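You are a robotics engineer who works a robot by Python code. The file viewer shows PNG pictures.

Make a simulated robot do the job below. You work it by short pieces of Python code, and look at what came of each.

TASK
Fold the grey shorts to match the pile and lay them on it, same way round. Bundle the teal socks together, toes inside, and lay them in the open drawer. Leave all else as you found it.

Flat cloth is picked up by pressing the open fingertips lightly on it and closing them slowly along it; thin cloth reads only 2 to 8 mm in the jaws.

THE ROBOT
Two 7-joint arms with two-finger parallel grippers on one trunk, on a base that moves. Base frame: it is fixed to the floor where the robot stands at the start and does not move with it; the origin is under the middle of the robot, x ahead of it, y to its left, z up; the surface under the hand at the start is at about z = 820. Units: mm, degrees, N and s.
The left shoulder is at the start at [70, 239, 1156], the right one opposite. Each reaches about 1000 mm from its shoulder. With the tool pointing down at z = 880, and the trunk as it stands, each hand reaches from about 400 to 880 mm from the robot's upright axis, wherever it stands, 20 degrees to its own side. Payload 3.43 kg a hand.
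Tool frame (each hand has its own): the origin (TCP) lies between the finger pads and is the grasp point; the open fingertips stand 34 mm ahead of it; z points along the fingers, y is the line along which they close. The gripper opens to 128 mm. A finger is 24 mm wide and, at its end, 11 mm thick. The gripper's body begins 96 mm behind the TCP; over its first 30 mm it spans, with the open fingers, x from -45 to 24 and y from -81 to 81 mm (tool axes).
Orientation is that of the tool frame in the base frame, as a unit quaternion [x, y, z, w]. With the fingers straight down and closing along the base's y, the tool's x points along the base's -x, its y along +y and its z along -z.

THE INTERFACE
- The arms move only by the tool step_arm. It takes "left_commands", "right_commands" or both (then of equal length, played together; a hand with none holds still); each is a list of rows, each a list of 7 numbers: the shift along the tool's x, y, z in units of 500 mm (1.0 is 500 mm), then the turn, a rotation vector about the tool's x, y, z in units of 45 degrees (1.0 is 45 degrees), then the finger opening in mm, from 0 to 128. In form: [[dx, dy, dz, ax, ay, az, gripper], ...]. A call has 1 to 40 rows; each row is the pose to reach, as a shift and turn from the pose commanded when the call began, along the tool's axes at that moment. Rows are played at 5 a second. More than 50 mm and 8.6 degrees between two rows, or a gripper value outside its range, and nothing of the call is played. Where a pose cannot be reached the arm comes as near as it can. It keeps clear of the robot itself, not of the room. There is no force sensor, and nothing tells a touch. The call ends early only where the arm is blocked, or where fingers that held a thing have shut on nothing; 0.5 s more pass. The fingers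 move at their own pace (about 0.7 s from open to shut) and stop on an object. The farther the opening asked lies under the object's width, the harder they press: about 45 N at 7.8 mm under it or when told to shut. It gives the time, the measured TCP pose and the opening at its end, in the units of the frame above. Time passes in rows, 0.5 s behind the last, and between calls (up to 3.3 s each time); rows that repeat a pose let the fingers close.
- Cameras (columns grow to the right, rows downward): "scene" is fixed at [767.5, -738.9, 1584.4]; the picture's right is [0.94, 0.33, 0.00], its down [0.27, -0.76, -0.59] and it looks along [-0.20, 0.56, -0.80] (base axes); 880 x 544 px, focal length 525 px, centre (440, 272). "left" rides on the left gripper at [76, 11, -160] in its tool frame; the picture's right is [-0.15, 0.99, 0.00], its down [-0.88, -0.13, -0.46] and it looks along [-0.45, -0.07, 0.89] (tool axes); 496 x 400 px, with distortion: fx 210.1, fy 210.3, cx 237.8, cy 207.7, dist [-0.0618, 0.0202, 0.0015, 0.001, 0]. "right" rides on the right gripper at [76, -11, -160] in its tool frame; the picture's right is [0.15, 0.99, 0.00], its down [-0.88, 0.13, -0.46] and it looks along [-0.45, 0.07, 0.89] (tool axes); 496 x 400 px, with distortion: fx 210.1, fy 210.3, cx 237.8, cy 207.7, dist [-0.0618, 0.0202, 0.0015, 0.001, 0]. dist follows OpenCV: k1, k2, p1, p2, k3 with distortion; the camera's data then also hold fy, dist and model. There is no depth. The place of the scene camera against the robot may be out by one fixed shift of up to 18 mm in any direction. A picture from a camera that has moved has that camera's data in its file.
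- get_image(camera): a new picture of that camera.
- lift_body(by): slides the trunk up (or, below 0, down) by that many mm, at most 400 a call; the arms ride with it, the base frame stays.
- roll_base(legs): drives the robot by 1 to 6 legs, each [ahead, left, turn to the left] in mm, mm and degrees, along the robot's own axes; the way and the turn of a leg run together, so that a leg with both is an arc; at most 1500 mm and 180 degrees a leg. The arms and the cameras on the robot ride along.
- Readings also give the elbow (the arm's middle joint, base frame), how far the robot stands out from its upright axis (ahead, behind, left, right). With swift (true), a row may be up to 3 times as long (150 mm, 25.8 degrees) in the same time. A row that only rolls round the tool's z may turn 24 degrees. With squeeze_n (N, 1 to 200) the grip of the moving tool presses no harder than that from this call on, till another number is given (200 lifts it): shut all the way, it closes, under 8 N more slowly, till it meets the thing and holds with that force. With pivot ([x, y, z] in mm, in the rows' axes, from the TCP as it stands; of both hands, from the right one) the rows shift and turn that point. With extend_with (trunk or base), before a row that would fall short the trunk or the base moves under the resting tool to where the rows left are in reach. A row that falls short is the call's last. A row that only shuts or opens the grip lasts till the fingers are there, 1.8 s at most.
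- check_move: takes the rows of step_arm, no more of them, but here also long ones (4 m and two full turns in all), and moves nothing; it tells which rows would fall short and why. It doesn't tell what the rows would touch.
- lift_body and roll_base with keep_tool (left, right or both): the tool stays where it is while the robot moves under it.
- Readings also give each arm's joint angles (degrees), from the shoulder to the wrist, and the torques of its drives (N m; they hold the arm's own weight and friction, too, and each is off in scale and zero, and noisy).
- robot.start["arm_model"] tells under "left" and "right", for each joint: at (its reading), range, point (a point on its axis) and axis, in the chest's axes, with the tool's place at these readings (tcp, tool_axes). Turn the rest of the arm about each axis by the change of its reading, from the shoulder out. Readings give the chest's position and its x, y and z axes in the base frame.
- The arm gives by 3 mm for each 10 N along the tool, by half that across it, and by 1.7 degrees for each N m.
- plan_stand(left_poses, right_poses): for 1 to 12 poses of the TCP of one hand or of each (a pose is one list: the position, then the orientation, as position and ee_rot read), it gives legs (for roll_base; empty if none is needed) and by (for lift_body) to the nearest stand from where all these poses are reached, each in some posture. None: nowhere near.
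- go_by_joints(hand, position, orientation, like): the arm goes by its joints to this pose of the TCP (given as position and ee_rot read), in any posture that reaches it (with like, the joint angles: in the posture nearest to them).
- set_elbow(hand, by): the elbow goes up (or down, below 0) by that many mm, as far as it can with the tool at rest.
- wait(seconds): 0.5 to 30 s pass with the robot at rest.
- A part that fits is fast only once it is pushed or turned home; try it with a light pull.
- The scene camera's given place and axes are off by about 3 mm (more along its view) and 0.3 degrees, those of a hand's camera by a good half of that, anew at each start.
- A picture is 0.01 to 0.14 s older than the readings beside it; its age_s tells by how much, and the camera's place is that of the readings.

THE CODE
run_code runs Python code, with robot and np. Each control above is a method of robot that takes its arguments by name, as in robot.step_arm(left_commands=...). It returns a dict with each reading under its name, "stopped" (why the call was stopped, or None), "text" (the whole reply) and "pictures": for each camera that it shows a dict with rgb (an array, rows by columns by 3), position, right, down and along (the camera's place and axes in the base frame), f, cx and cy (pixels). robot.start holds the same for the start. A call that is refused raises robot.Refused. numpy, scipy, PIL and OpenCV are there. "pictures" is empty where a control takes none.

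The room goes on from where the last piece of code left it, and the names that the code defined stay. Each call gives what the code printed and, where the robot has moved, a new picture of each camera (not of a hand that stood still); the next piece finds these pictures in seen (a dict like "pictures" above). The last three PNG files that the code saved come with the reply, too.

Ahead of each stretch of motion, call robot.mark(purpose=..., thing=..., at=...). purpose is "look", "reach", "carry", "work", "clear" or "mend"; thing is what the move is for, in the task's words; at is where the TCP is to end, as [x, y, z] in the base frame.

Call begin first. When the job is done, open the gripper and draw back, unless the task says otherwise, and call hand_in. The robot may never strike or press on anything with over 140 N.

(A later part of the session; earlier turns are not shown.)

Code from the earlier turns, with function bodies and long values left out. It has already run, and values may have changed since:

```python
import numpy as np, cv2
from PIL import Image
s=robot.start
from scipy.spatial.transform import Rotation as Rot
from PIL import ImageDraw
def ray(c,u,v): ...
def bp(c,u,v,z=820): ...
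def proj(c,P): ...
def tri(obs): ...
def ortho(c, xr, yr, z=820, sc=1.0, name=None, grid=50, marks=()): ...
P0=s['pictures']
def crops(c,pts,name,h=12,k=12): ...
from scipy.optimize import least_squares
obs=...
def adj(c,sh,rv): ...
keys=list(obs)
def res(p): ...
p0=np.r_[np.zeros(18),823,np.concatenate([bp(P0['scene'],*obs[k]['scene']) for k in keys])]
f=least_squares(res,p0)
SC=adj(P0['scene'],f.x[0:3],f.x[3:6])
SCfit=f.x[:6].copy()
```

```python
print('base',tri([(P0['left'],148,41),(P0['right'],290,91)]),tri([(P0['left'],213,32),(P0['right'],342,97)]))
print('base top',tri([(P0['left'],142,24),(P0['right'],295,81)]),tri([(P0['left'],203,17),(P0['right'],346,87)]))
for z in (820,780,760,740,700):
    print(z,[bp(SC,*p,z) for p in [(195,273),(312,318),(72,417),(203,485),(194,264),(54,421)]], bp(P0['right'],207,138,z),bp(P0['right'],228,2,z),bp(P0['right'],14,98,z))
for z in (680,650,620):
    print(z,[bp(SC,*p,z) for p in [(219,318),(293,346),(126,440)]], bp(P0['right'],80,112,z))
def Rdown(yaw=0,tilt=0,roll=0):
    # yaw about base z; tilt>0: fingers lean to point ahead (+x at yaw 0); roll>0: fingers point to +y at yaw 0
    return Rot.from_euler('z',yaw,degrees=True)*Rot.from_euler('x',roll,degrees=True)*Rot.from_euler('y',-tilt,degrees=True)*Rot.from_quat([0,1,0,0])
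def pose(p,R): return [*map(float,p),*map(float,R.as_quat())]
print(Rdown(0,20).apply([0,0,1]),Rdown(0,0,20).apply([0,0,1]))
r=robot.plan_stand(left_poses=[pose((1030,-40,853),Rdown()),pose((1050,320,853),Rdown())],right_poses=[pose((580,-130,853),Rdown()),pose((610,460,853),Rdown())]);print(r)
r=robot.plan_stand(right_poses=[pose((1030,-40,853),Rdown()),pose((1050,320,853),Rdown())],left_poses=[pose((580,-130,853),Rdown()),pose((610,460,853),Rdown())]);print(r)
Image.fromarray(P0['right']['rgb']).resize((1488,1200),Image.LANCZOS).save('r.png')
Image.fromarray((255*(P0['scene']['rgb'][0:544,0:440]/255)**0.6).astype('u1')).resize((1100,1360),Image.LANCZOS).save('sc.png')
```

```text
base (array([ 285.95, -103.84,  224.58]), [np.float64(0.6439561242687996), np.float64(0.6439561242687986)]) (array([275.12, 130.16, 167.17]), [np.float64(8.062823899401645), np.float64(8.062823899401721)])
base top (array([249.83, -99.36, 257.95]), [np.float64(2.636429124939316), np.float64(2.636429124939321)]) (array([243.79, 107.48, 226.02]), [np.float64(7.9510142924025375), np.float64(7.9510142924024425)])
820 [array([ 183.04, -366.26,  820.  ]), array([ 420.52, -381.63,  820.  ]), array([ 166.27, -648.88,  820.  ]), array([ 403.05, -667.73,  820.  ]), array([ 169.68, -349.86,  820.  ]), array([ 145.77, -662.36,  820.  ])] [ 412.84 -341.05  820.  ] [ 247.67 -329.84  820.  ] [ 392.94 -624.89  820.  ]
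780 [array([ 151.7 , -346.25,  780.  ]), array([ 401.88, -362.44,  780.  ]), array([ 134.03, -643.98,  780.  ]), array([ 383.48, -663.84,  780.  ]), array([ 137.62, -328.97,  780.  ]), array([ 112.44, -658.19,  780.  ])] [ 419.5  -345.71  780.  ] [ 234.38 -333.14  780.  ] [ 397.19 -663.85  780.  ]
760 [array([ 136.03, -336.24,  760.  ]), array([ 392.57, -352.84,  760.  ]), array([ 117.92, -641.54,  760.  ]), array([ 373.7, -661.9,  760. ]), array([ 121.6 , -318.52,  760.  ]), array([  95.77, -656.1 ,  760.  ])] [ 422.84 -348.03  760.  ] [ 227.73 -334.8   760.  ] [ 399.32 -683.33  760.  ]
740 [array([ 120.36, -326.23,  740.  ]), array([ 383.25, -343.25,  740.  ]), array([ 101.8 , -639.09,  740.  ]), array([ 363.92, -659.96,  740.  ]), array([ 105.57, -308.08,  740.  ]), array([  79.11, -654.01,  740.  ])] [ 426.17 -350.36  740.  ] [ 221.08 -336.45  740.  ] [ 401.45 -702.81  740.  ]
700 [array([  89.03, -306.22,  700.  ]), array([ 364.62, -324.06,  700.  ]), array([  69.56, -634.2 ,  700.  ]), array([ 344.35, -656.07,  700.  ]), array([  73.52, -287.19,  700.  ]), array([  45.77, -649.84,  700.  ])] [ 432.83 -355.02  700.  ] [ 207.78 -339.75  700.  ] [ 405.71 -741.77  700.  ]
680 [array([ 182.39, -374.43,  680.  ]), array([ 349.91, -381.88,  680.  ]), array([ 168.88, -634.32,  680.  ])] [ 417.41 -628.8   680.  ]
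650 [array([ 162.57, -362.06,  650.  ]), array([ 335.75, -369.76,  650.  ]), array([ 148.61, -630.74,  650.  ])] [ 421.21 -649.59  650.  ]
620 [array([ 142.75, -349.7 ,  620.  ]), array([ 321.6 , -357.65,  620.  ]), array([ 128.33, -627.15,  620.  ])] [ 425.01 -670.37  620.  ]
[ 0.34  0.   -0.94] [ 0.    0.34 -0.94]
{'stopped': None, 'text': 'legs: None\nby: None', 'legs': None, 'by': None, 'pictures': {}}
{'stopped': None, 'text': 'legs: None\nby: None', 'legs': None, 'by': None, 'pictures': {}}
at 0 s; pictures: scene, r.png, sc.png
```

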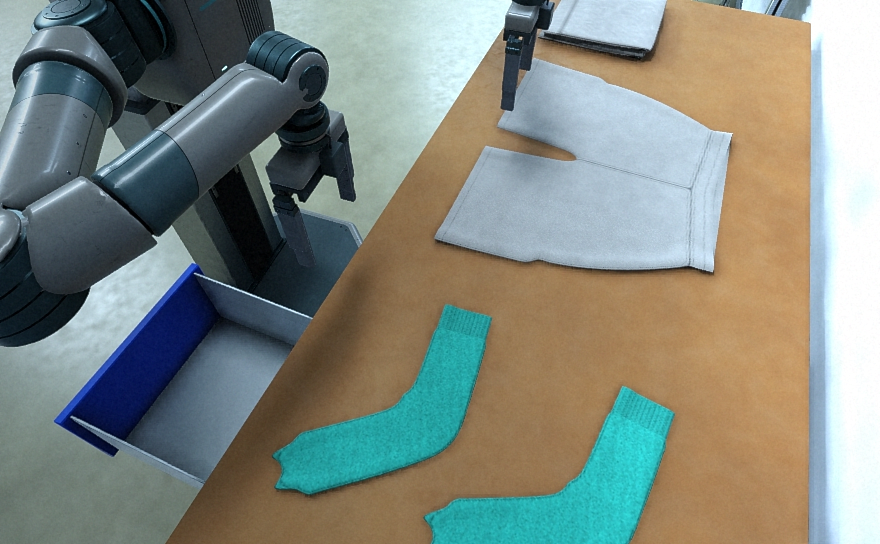

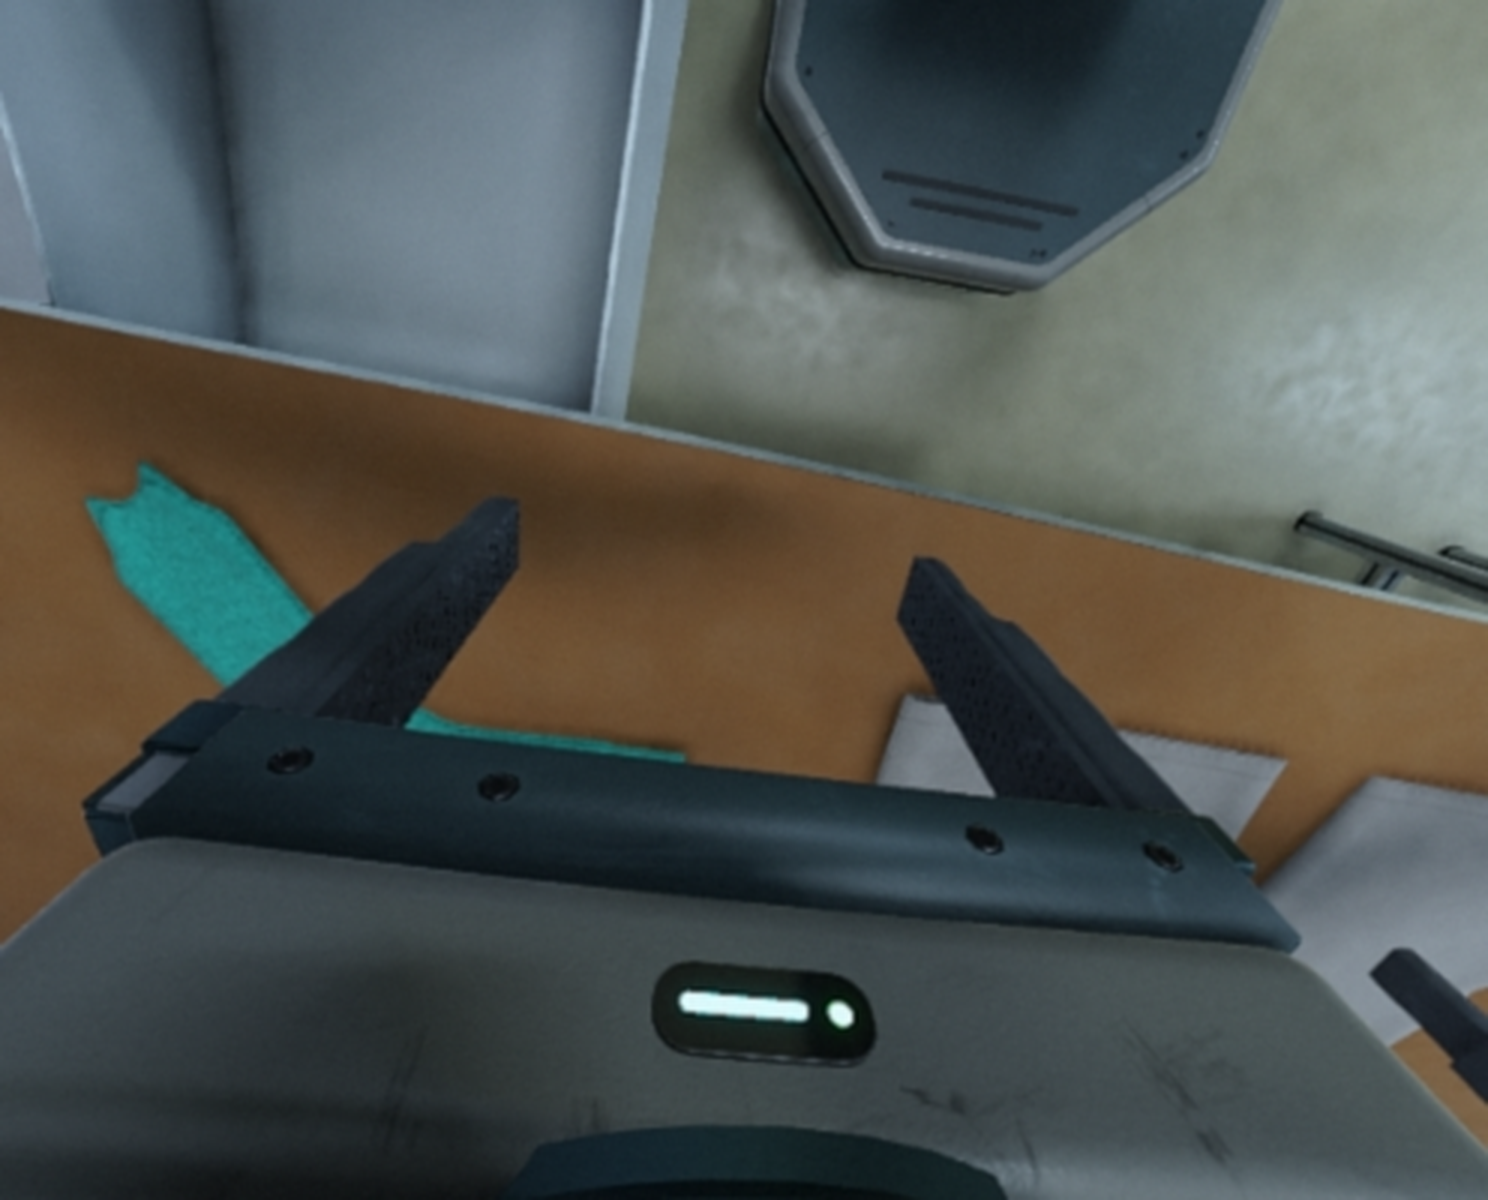

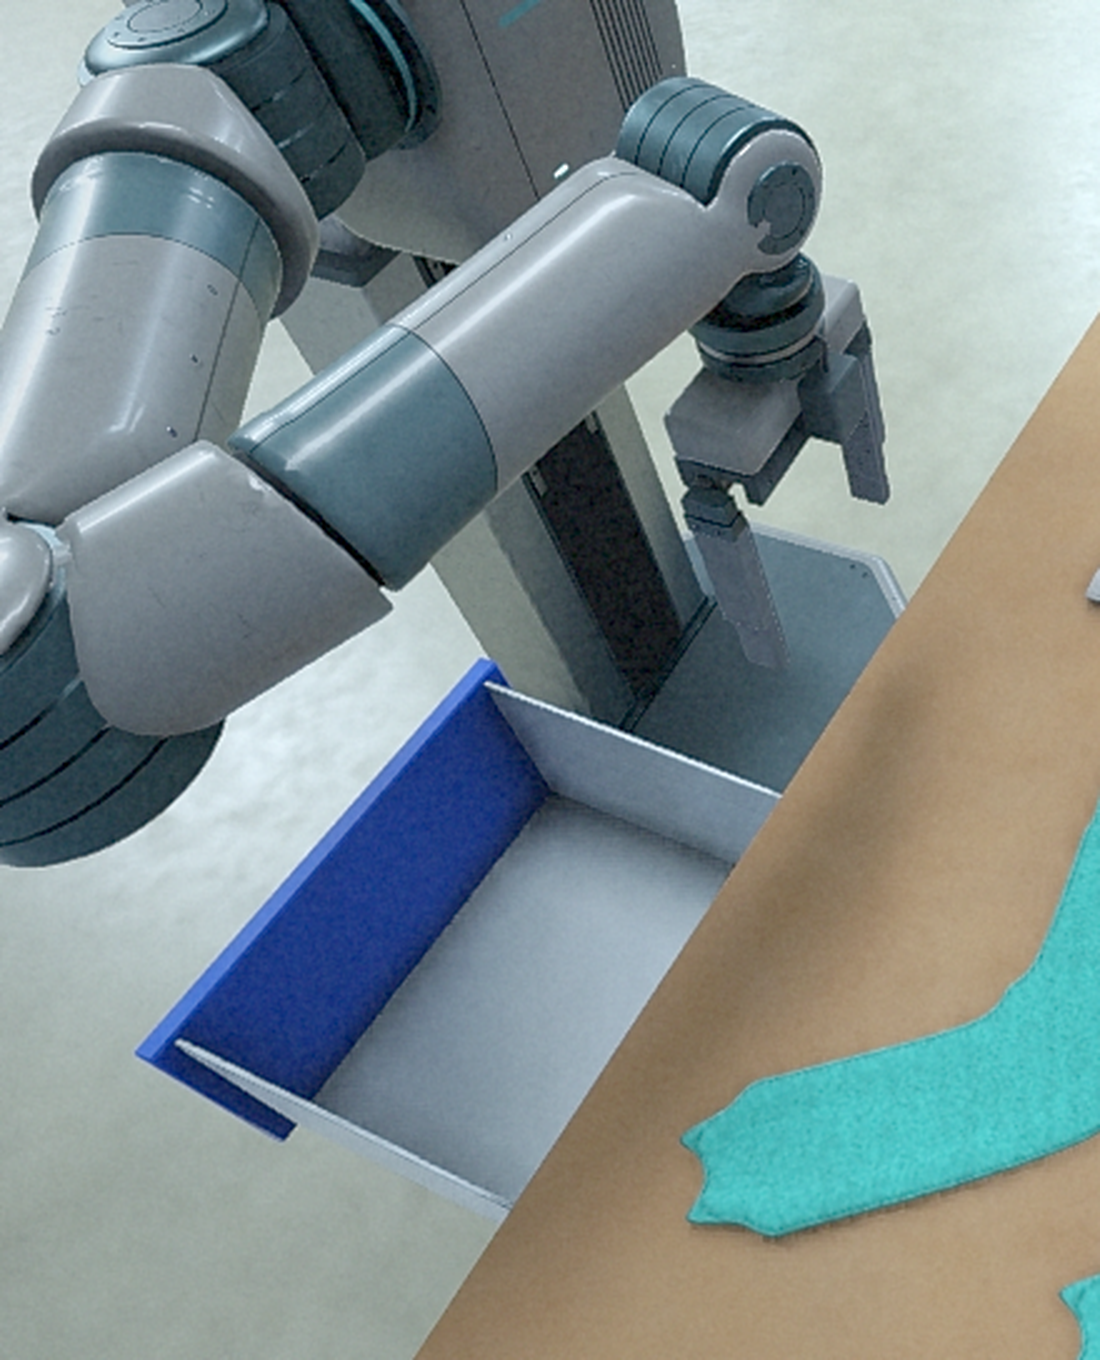

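```python
from scipy.interpolate import PchipInterpolator
CMD={}; LAST={}
def sync(r,hands=('left','right'),grip=False):
    for h in hands:
        g=CMD[h][2] if (h in CMD and not grip) else min(128,r[h+'_gripper_width'])
        CMD[h]=(np.array(r[h+'_position'],float),Rot.from_quat(r[h+'_ee_rot']),g)
    LAST.update(r)
sync(s)
def torows(start,poses):
    p0,R0,_=start
    return [[*map(float,R0.inv().apply(np.array(p)-p0)/500),*map(float,(R0.inv()*R).as_rotvec(degrees=True)/45),float(np.clip(g,0,128))] for p,R,g in poses]
def dense(start,wps,N=400):
    # smooth curve through way points, parameter = way point index
    pts=[start]+list(wps); R0=start[1]
    rv=[np.zeros(3)]
    for p in pts[1:]:
        v=(R0.inv()*p[1]).as_rotvec()
        rv.append(v)
    A=np.array([np.r_[p[0],v,p[2]] for p,v in zip(pts,rv)],float)
    return A,R0
def plan(starts,wpss,step=40,astep=7,ease=True,n=None):
    # starts, wpss: dicts per hand with equally many way points; gives poses per hand, evenly paced and eased
    As={h:dense(starts[h],wpss[h]) for h in wpss}
    seg=np.max([np.maximum(np.linalg.norm(np.diff(A[:,:3],axis=0),axis=1)/step,np.degrees(np.linalg.norm(np.diff(A[:,3:6],axis=0),axis=1))/astep) for A,_ in As.values()],axis=0)
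    t=np.r_[0,np.cumsum(np.maximum(seg,1e-3))]
    F={h:PchipInterpolator(t,A) for h,(A,_) in As.items()}
    tt=np.linspace(0,t[-1],600)
    d=np.max([np.maximum(np.linalg.norm(np.diff(F[h](tt)[:,:3],axis=0),axis=1)/step,np.degrees(np.linalg.norm(np.diff(F[h](tt)[:,3:6],axis=0),axis=1))/astep) for h in F],axis=0)
    S=np.r_[0,np.cumsum(d+1e-9)]
    if n is None: n=int(np.ceil(S[-1]+(1.6 if ease else 0)))
    n=max(n,1)
    w=np.ones(n)
    if ease and n>=4: w[0]=.45;w[1]=.85;w[-1]=.35;w[-2]=.75
    u=np.interp(np.cumsum(w)/w.sum()*S[-1],S,tt)
    return {h:[(a[:3],As[h][1]*Rot.from_rotvec(a[3:6]),a[6]) for a in F[h](u)] for h in F}
def show(r):
    print('stopped:',r['stopped'],'| t',r.get('clock'))
    for h in('left','right'):
        if h+'_position' in r:
            print(h,r[h+'_position'],'err',np.round(np.array(r[h+'_position'])-CMD[h][0],1),'ang %.1f'%np.degrees((CMD[h][1].inv()*Rot.from_quat(r[h+'_ee_rot'])).magnitude()),'grip',r[h+'_gripper_width'],'q',r[h+'_joint angles'],'elbow',r[h+'_elbow'])
    print('base',r.get('robot x, y, heading'),'chest',r.get('chest position'))
def play(poses,**kw):
    r=robot.step_arm(**{h+'_commands':torows(CMD[h],poses[h]) for h in poses},**kw)
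    for h in poses: CMD[h]=(np.array(poses[h][-1][0],float),poses[h][-1][1],poses[h][-1][2])
    LAST.update(r); show(r)
    if r['stopped']: print(r['text'])
    return r
def check(poses):
    r=robot.check_move(**{h+'_commands':torows(CMD[h],poses[h]) for h in poses}); return r
def W(p,R,g): return (np.array(p,float),R,g)
pl=plan(CMD,{'left':[W((660,680,1110),Rdown(8,20),128)]},step=45)
print(len(pl['left']),check(pl)['text'])
```

```text
14 every row is in reach
at 0 s; pictures: scene
```

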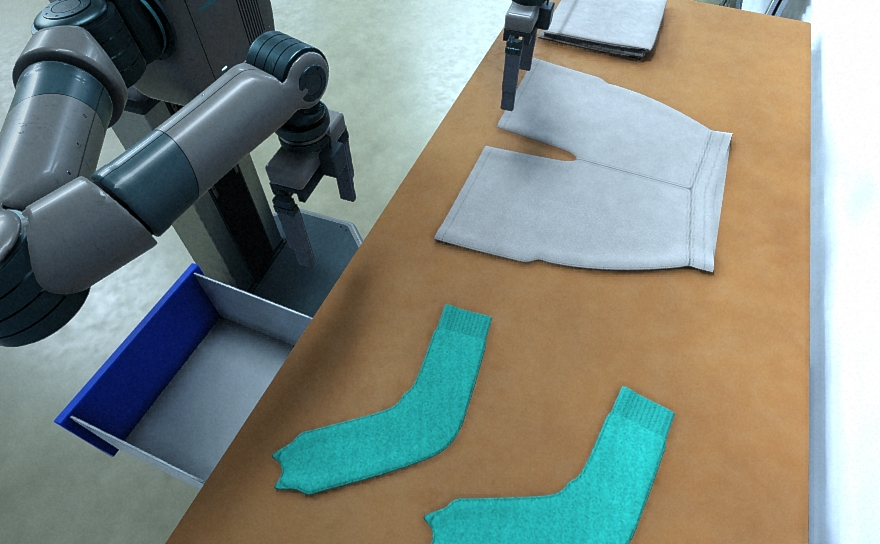

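```python
pl=plan(CMD,{'left':[W((665,700,1085),Rdown(3,20),128)]},step=45)
print(check(pl)['text'])
robot.mark(purpose='look',thing='pile',at=[665,700,1085])
r=play(pl)
PL1=robot.get_image(camera='left')['pictures']['left']
Image.fromarray(PL1['rgb']).resize((1488,1200),Image.LANCZOS).save('l.png')
ortho(PL1,(480,980),(450,1050),z=850,sc=2.2,name='o2.png')
```

```text
every row is in reach
stopped: None | t 3.5
left [665.1, 701.6, 1083.7] err [ 0.1  1.6 -1.3] ang 0.1 grip 128.1 q [97.9, 65.7, -74.8, 58.3, 82.7, -90.6, -5.4] elbow [272.0, 617.0, 1195.0]
right [433.3, -289.5, 990.5] err [-0.3  1.4  0.4] ang 0.0 grip 128.1 q [94.8, 61.4, -82.3, 133.7, -80.0, 96.9, -106.8] elbow [302.0, -600.0, 1182.0]
base [-0.8, -2.1, 0.1] chest [3.9, 0.9, 1157.7]
at 3 s; pictures: scene, left, l.png, o2.png
```

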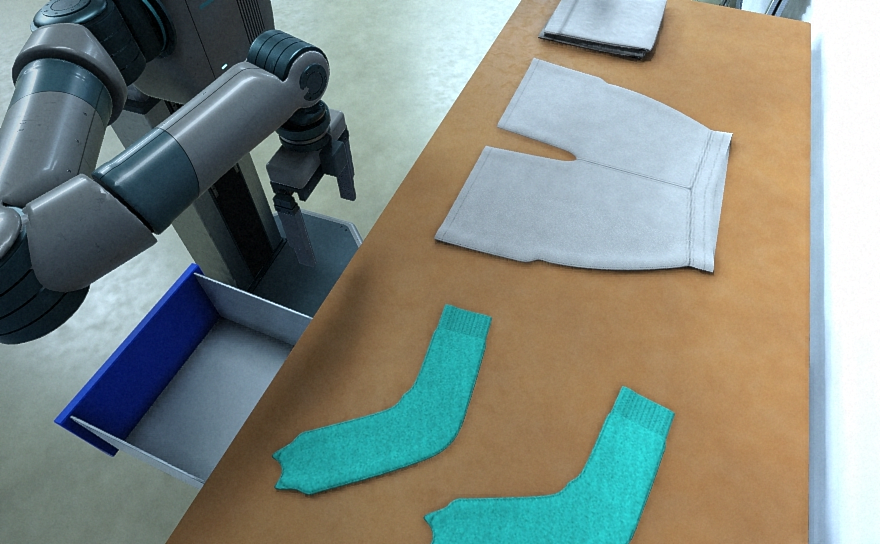

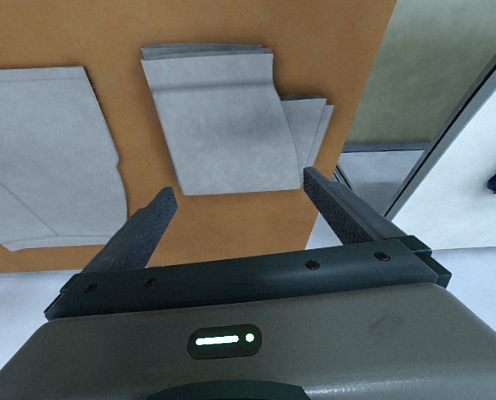

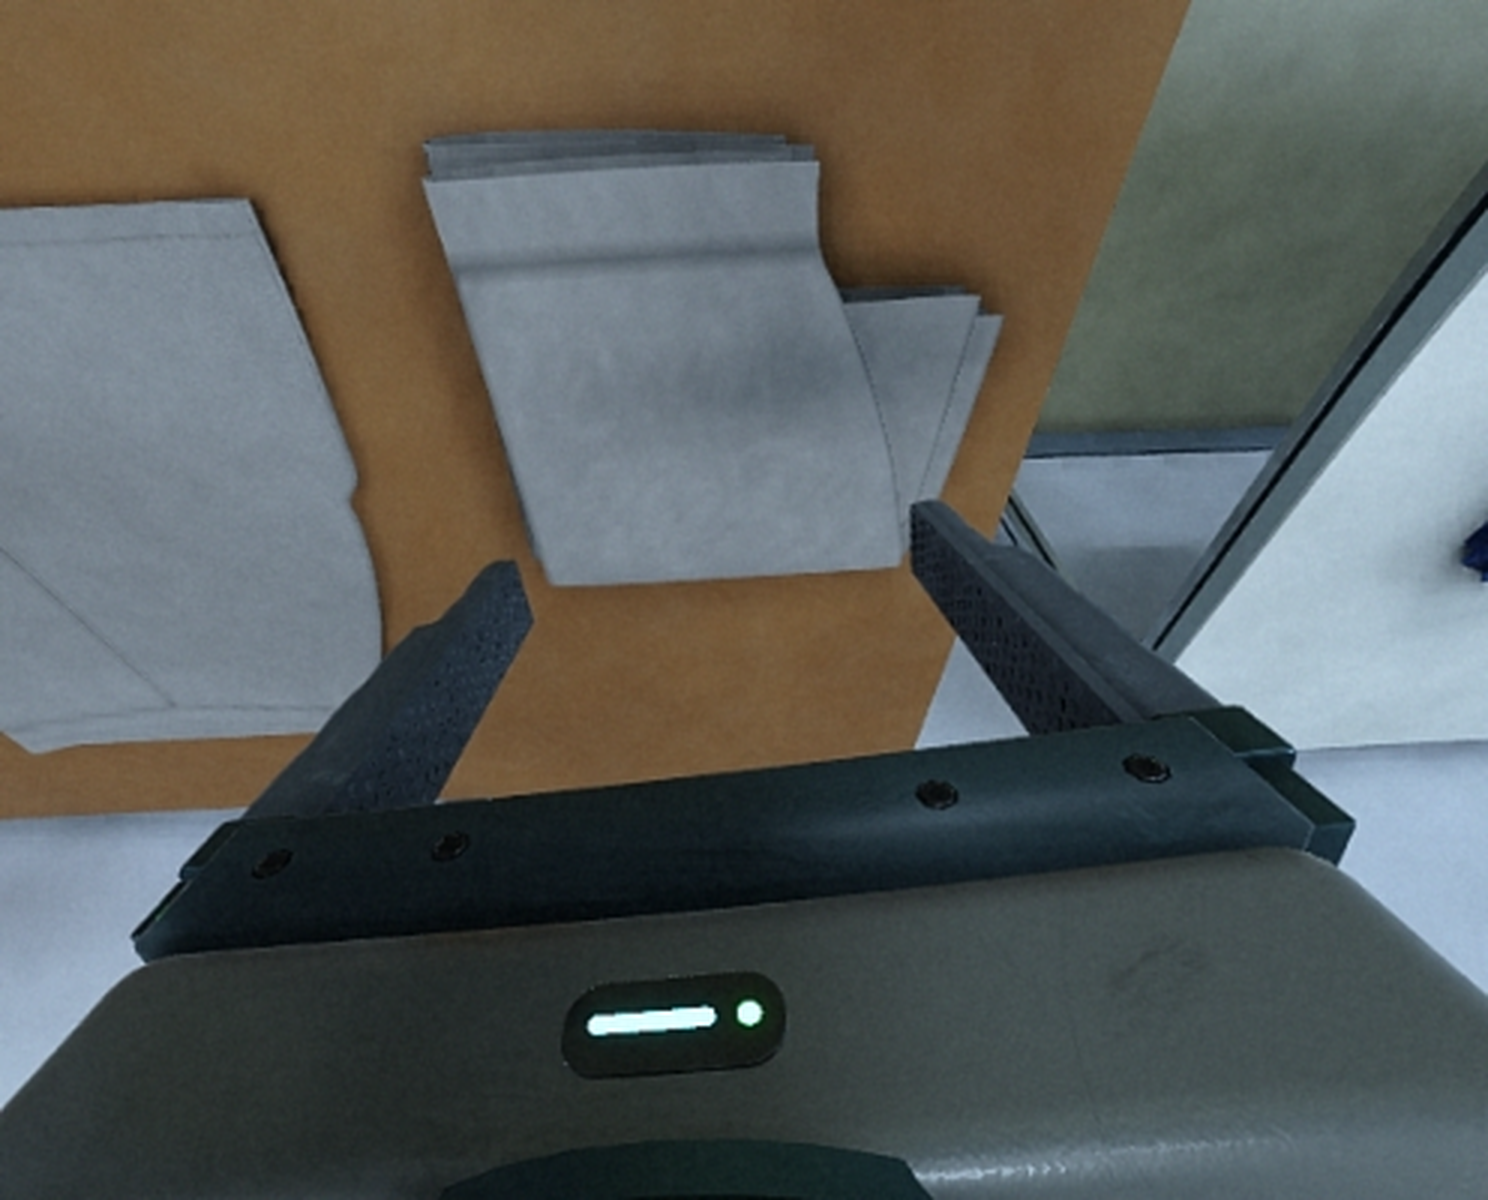

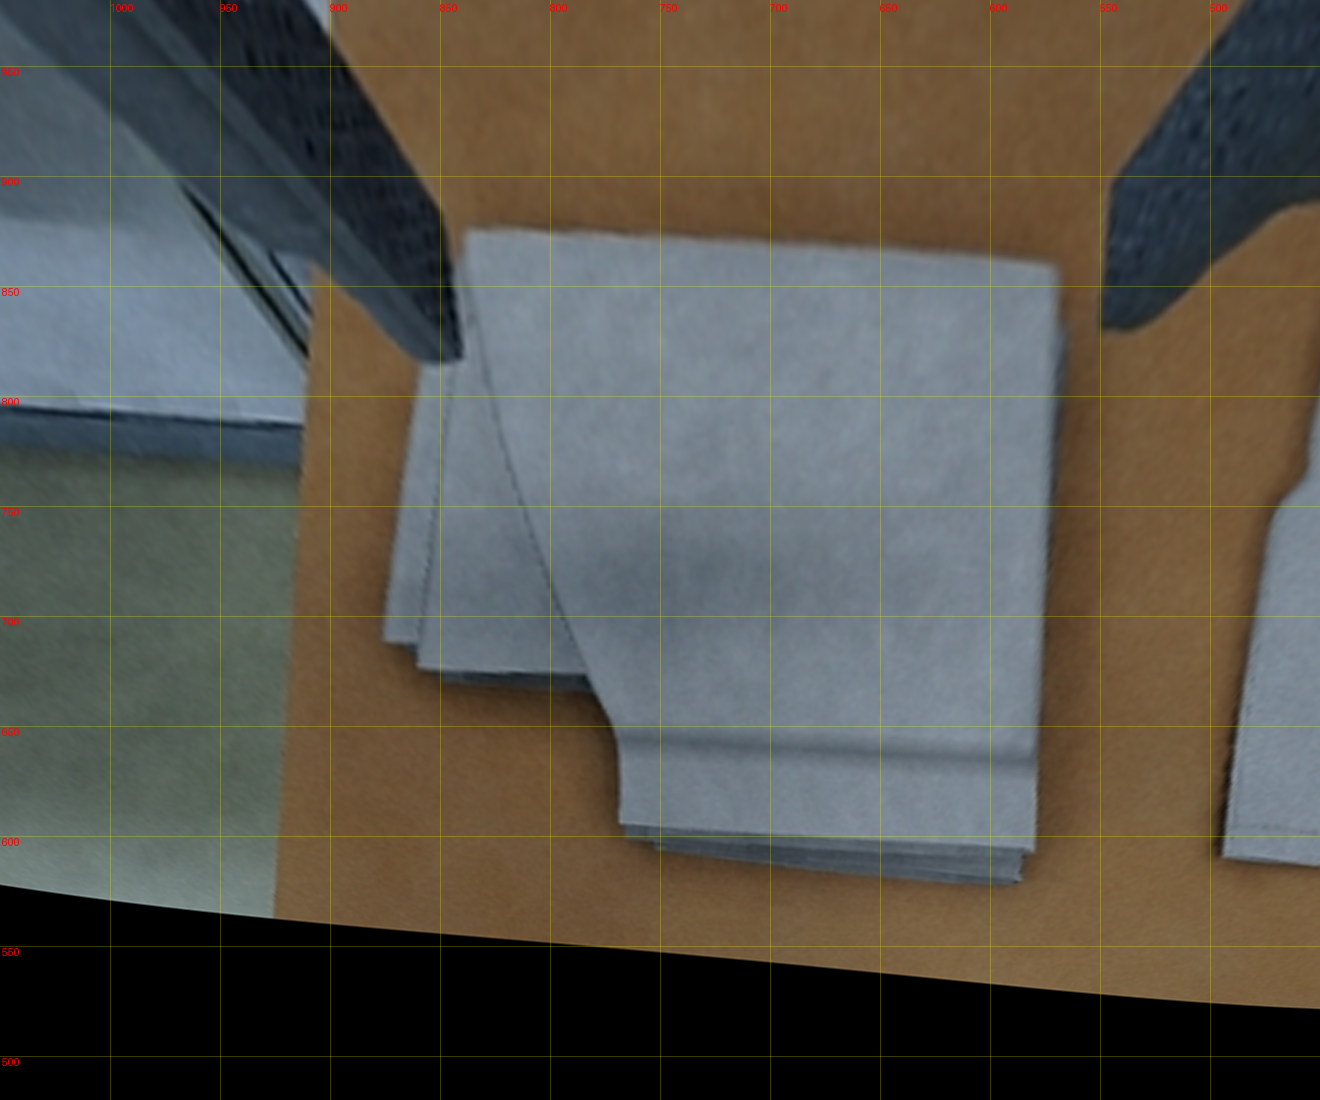

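```python
def scene():
    c=robot.get_image(camera='scene')['pictures']['scene']; return adj(c,SCfit[:3],SCfit[3:6])
S1=scene()
Image.fromarray(S1['rgb'][0:80,520:680]).resize((1600,800),Image.BICUBIC).save('pile.png')
print('E',tri([(PL1,82.7,66.3),(P0['left'],449.5,117.2)]))
print('pile near',tri([(PL1,140.5,59.5),(S1,544,31.5)]))
print('pile far',tri([(PL1,183.5,195),(S1,651,50)]), tri([(PL1,183.5,195),(P0['left'],467,263)]))
print('grille',tri([(P0['left'],143,7),(P0['right'],303.3,67)]),tri([(P0['left'],140.5,19),(P0['right'],296.5,74.5)]))
ortho(P0['right'],(-100,500),(-400,400),z=250,sc=1.5,name='o3.png')
I=ortho(SC,(-450,450),(-450,450),z=250,sc=1.2,grid=50); Image.fromarray((255*(np.array(I)/255)**0.6).astype('u1')).save('o1.png')
```

```text
E (array([594.59, 479.74, 824.24]), [np.float64(0.40164462589746763), np.float64(0.4016446258977162)])
pile near (array([595.77, 577.46, 840.96]), [np.float64(1.1544269808600345), np.float64(1.1544269808602008)])
pile far (array([864.93, 568.89, 846.65]), [np.float64(1.2296215926950091), np.float64(1.2296215926948888)]) (array([859.73, 570.2 , 849.49]), [np.float64(0.782333633376514), np.float64(0.7823336333768178)])
grille (array([203.67, -81.25, 254.8 ]), [np.float64(0.7377803109146538), np.float64(0.737780310914658)]) (array([231.39, -99.91, 254.47]), [np.float64(1.1834162088293558), np.float64(1.1834162088294202)])
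at 3 s; pictures: pile.png, o3.png, o1.png
```

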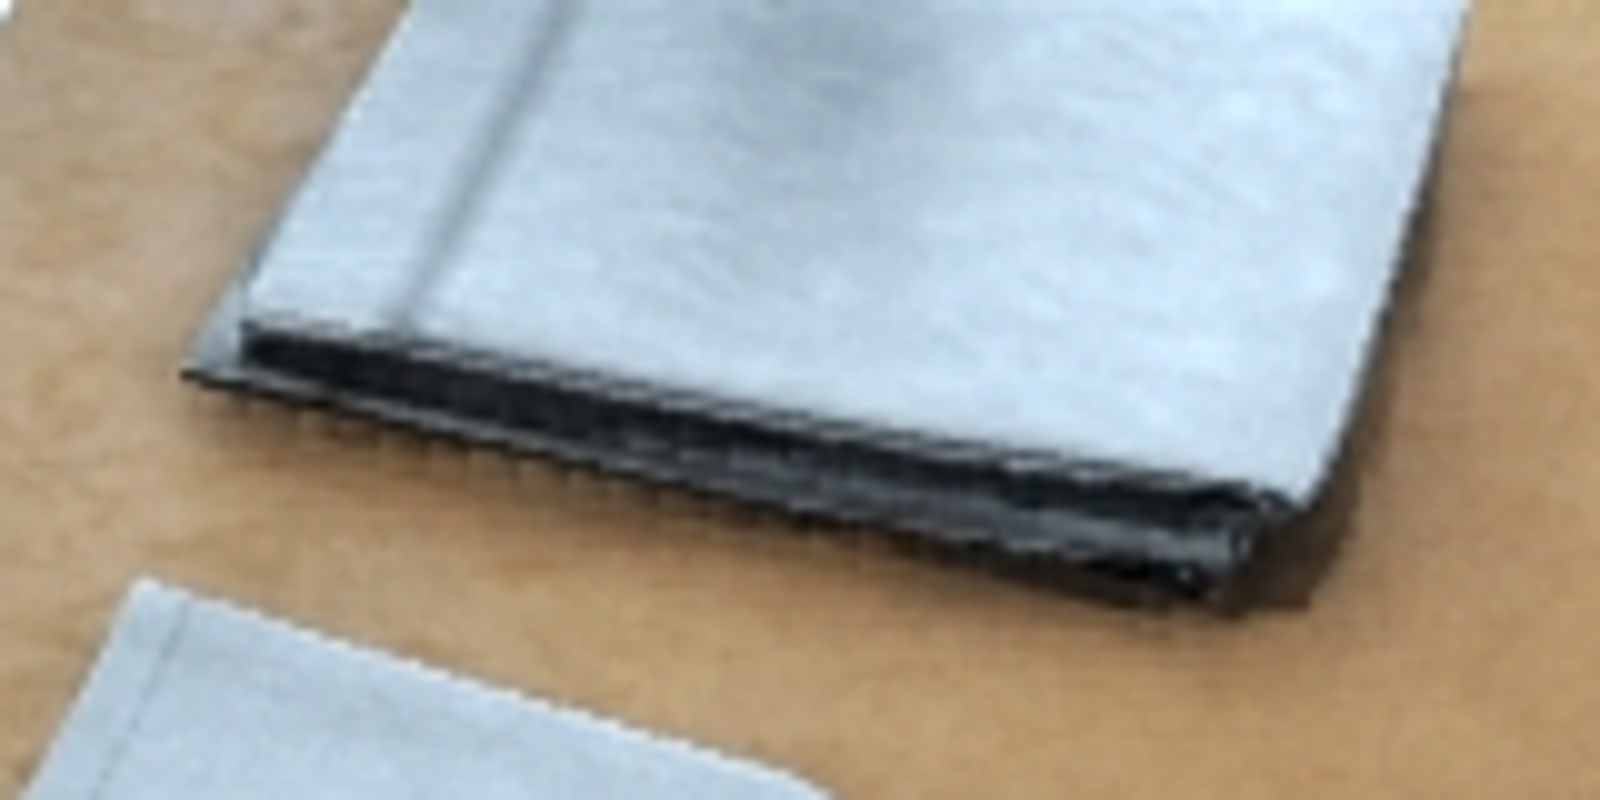

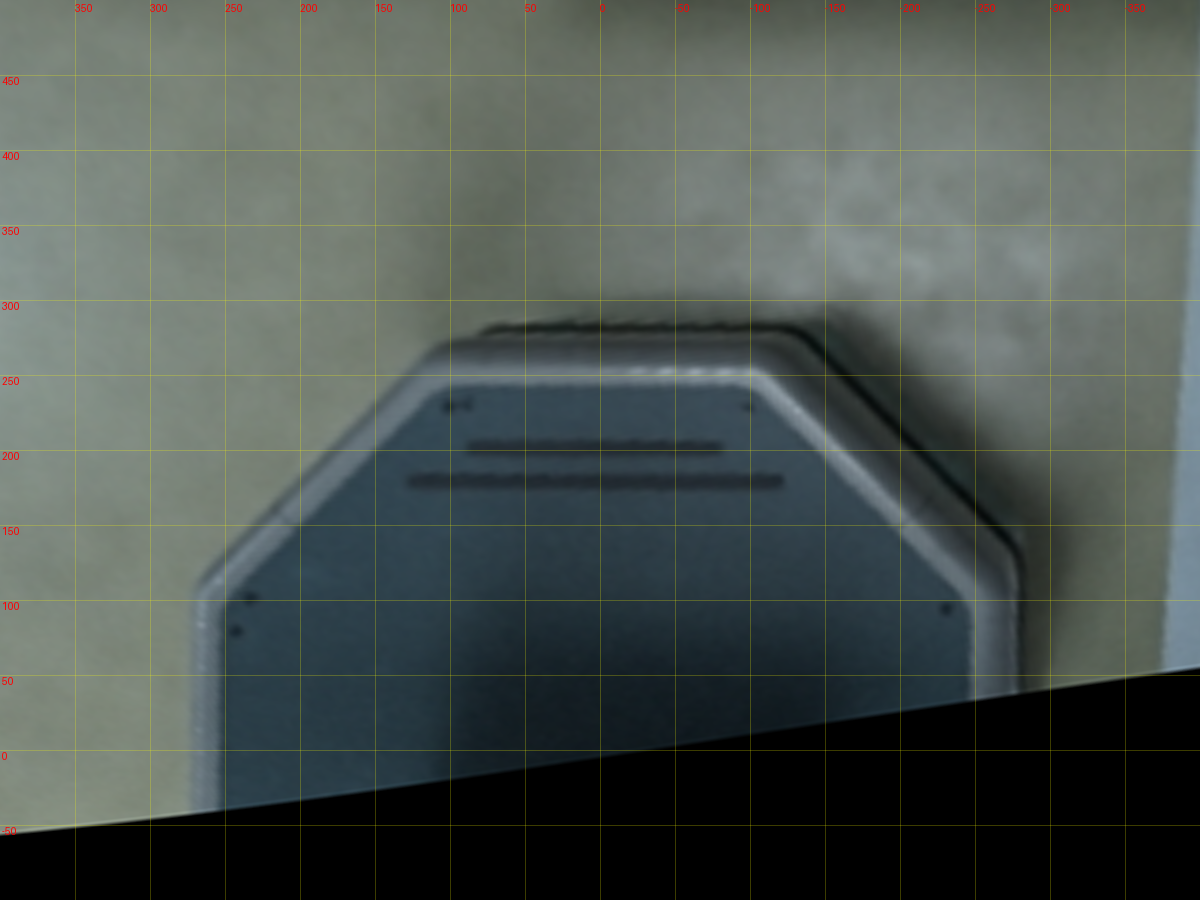

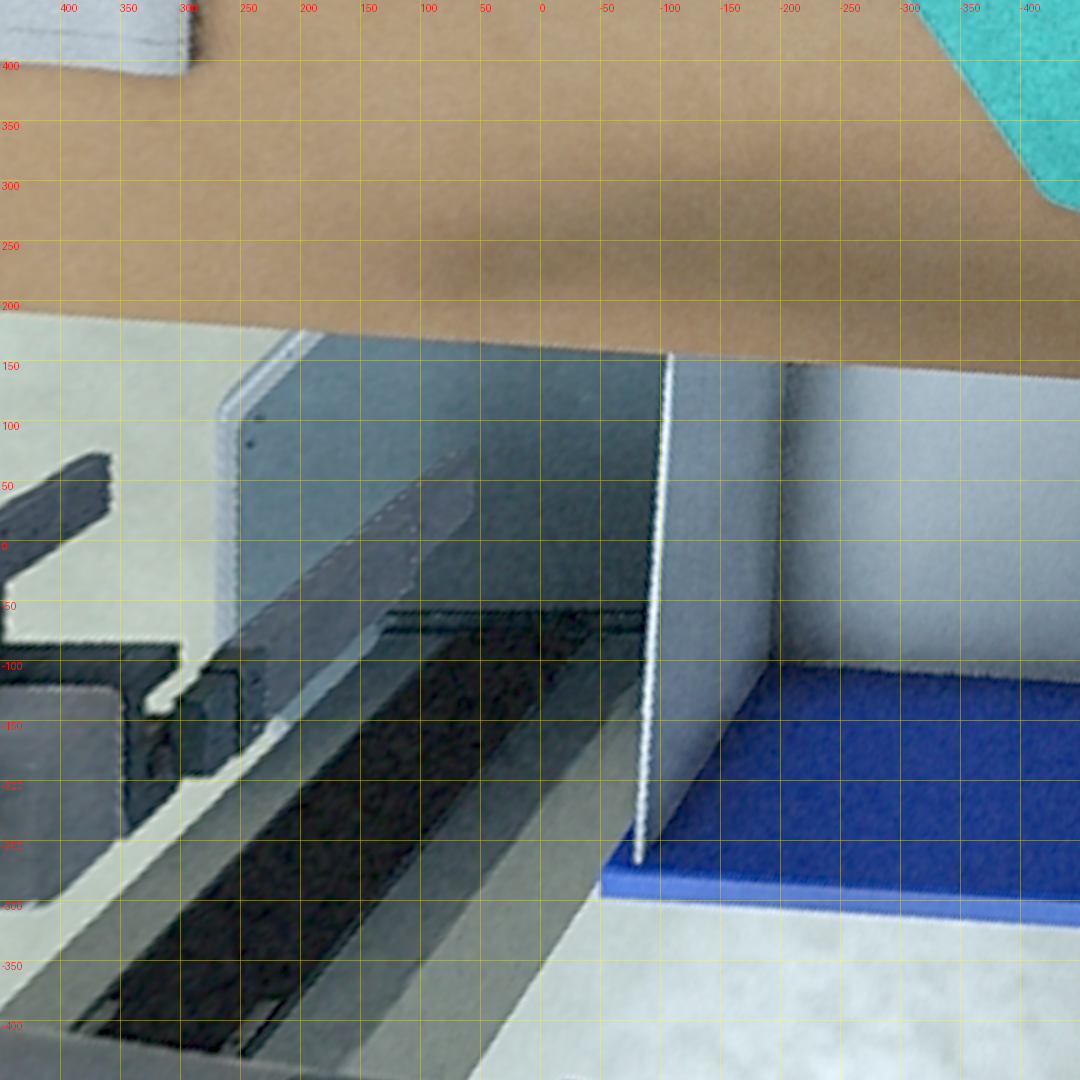

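```python
ortho(S1,(520,1110),(-220,540),z=822,sc=2.2,name='o1.png',grid=50)
ortho(PL1,(520,1110),(0,540),z=822,sc=2.0,name='o2.png',grid=50)
Image.fromarray(S1['rgb'][200:290,420:740]).resize((1600,450),Image.BICUBIC).save('sc.png')
```

```text
at 3 s; pictures: o1.png, o2.png, sc.png
```

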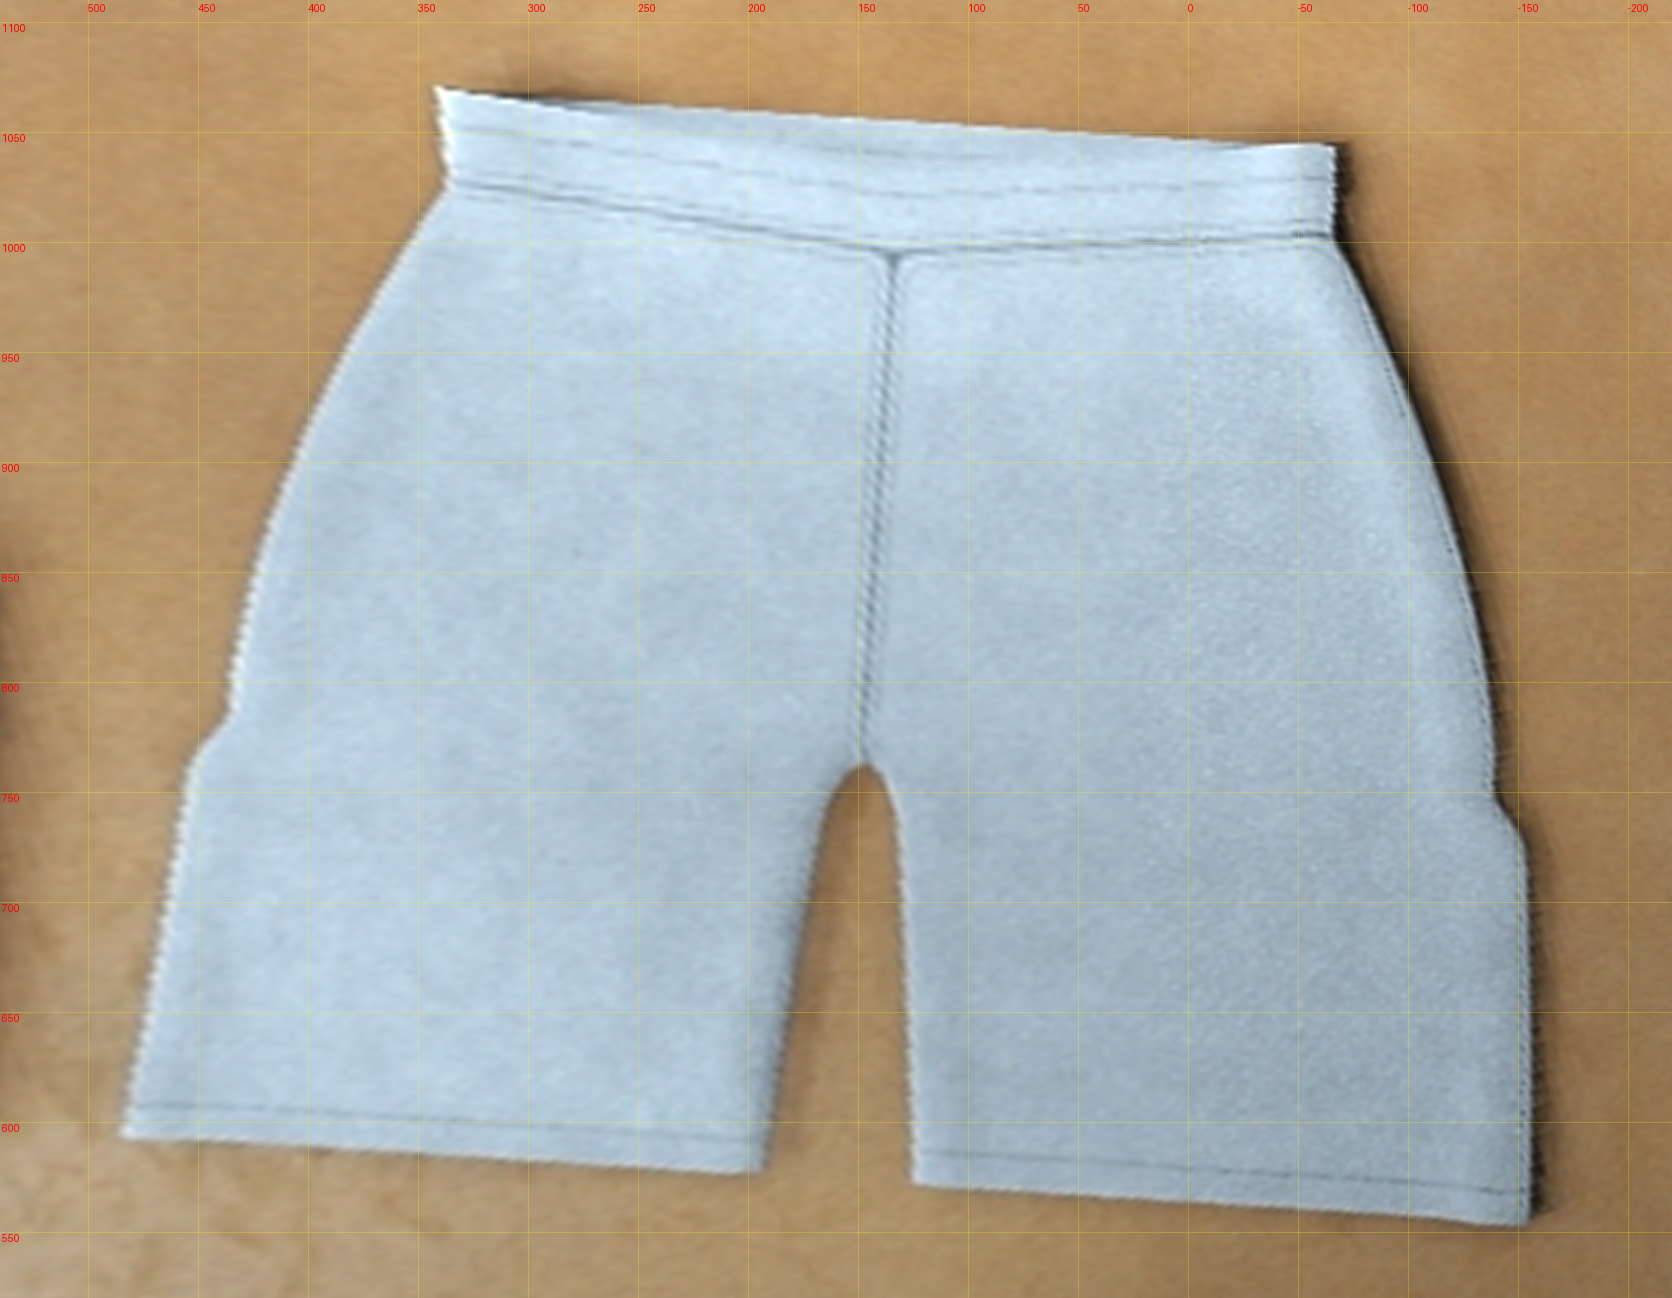

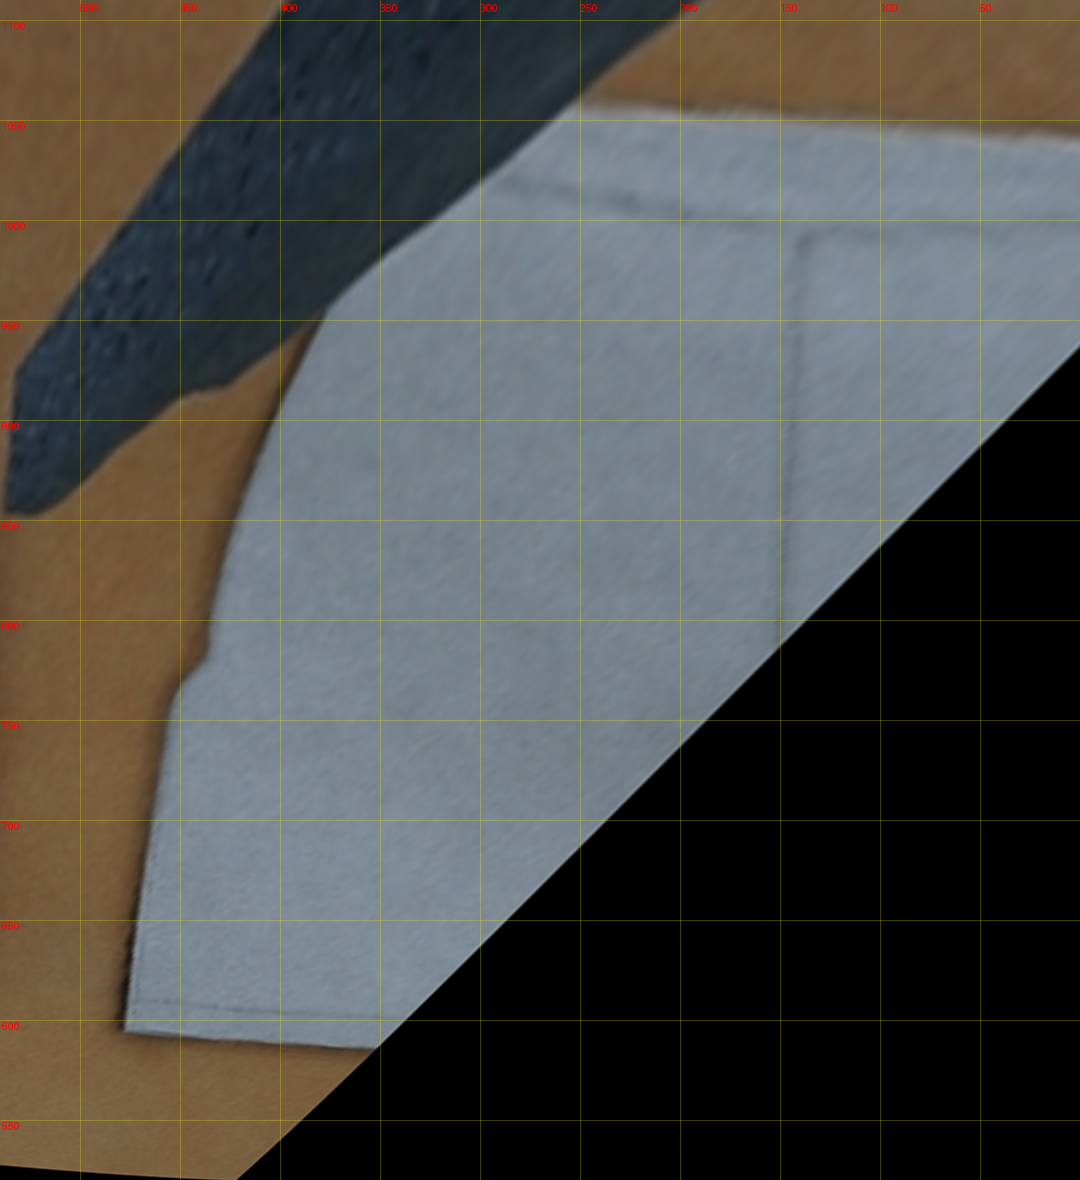

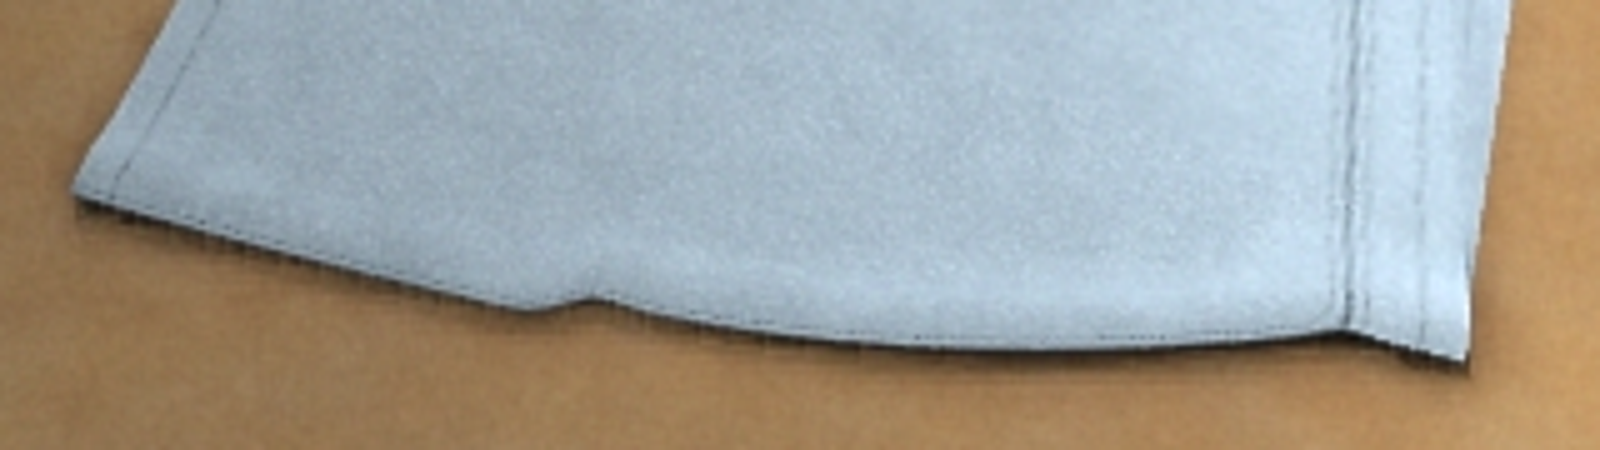

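```python
YAW=-3.5
U=np.array([np.cos(np.radians(YAW)),np.sin(np.radians(YAW)),0]);V=np.array([-U[1],U[0],0]);Z=np.array([0,0,1.])
O=np.array([574,161,0.]); ZT=818
def uv(p): d=np.array([p[0],p[1],0])-O; return d@U,d@V
print([np.round(uv(p)) for p in [(553,-155),(595,480),(763,149),(995,135),(1045,-66),(1066,336),(605,-154),(1020,-66)]])
def tip(u,v,h,R,g): # pose from fingertip place in the shorts' frame
    return W(O+u*U+v*V+(ZT+h)*Z-R.apply([0,0,34]),R,g)
def rel(ps,stand,cur=None):
    # poses meant for a stand -> the same poses against the robot where it stands now
    cur=cur if cur is not None else LAST['robot x, y, heading']
    Rr=Rot.from_euler('z',cur[2]-stand[2],degrees=True)
    return [W(Rr.apply(p-np.array([stand[0],stand[1],0]))+np.array([cur[0],cur[1],0]),Rr*R,g) for p,R,g in ps]
ST1=(271,350,-45); ST2=(271+220*V[0],350+220*V[1],-45)
uN,uF=50,459
Rr=lambda roll:Rdown(YAW,0,roll)
L1=[tip(uF,-188,80,Rr(3),50),tip(uF,-188,0,Rr(3),50),tip(uF,-165,0,Rr(0),0),tip(uF,-150,63,Rr(0),0),tip(uF,-110,115,Rr(0),0)]
R1=[tip(uN,-302,80,Rr(3),50),tip(uN,-302,0,Rr(3),50),tip(uN,-280,0,Rr(0),0),tip(uN,-228,148,Rr(0),0),tip(uN+7,-110,245,Rr(0),0)]
L2=[tip(uF,150,63,Rr(-20),0),tip(uF,167,15,Rr(-30),0),tip(uF,210,60,Rr(-30),40)]
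R2=[tip(uN,228,148,Rr(-20),0),tip(uN,281,15,Rr(-30),0),tip(uN,325,60,Rr(-30),40)]
pl={'left':rel(L1,ST1)+rel(L2,ST2),'right':rel(R1,ST1)+rel(R2,ST2)}
for a,b in zip(pl['left'],pl['right']): print(a[0],b[0])
print(check(pl)['text'])
o,d=ray(SC,165,100); print([o+d*(x-o[0])/d[0] for x in (60,100,130)])
o,d=ray(SC,226,68); print([o+d*(x-o[0])/d[0] for x in (60,100,130)])
```

```text
[array([  -2., -317.]), array([  1., 320.]), array([189.,  -0.]), array([422.,  -0.]), array([ 484., -198.]), array([480., 205.]), array([  50., -313.]), array([ 459., -199.])]
[816.19 241.94 931.95] [ 586.03 -114.85  931.95]
[816.19 241.94 851.95] [ 586.03 -114.85  851.95]
[799.74 260.47 852.  ] [570.24 -97.07 852.  ]
[789.78 271.69 915.  ] [ 535.72  -58.18 1000.  ]
[763.23 301.6  967.  ] [ 462.61   34.7  1097.  ]
[728.95 340.21 912.95] [371.31 126.99 997.95]
[714.1  356.94 862.44] [332.56 170.64 862.44]
[685.55 389.09 907.44] [303.35 203.54 907.44]
right hand would fall short: row 7, 8 (row 7: joint 2, 6 at its end (1 is at the shoulder); short by 25.0 mm and 2.0 degrees; no clear posture reaches the last pose from here; it does with the base 0.0 mm ahead and 100.0 to the left; it does with the tool turned by [4.0, 28.0, -11.0] degrees about the base axes; with extend_with the robot looks for a place from which the rows are in reach)
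[array([  60.  , -157.42, 1005.97]), array([ 100.  , -190.32, 1037.67]), array([ 130.  , -214.99, 1061.45])]
[array([ 60.  ,  10.74, 966.25]), array([ 100.  ,  -31.65, 1000.19]), array([ 130.  ,  -63.43, 1025.65])]
at 3 s; pictures: scene
```

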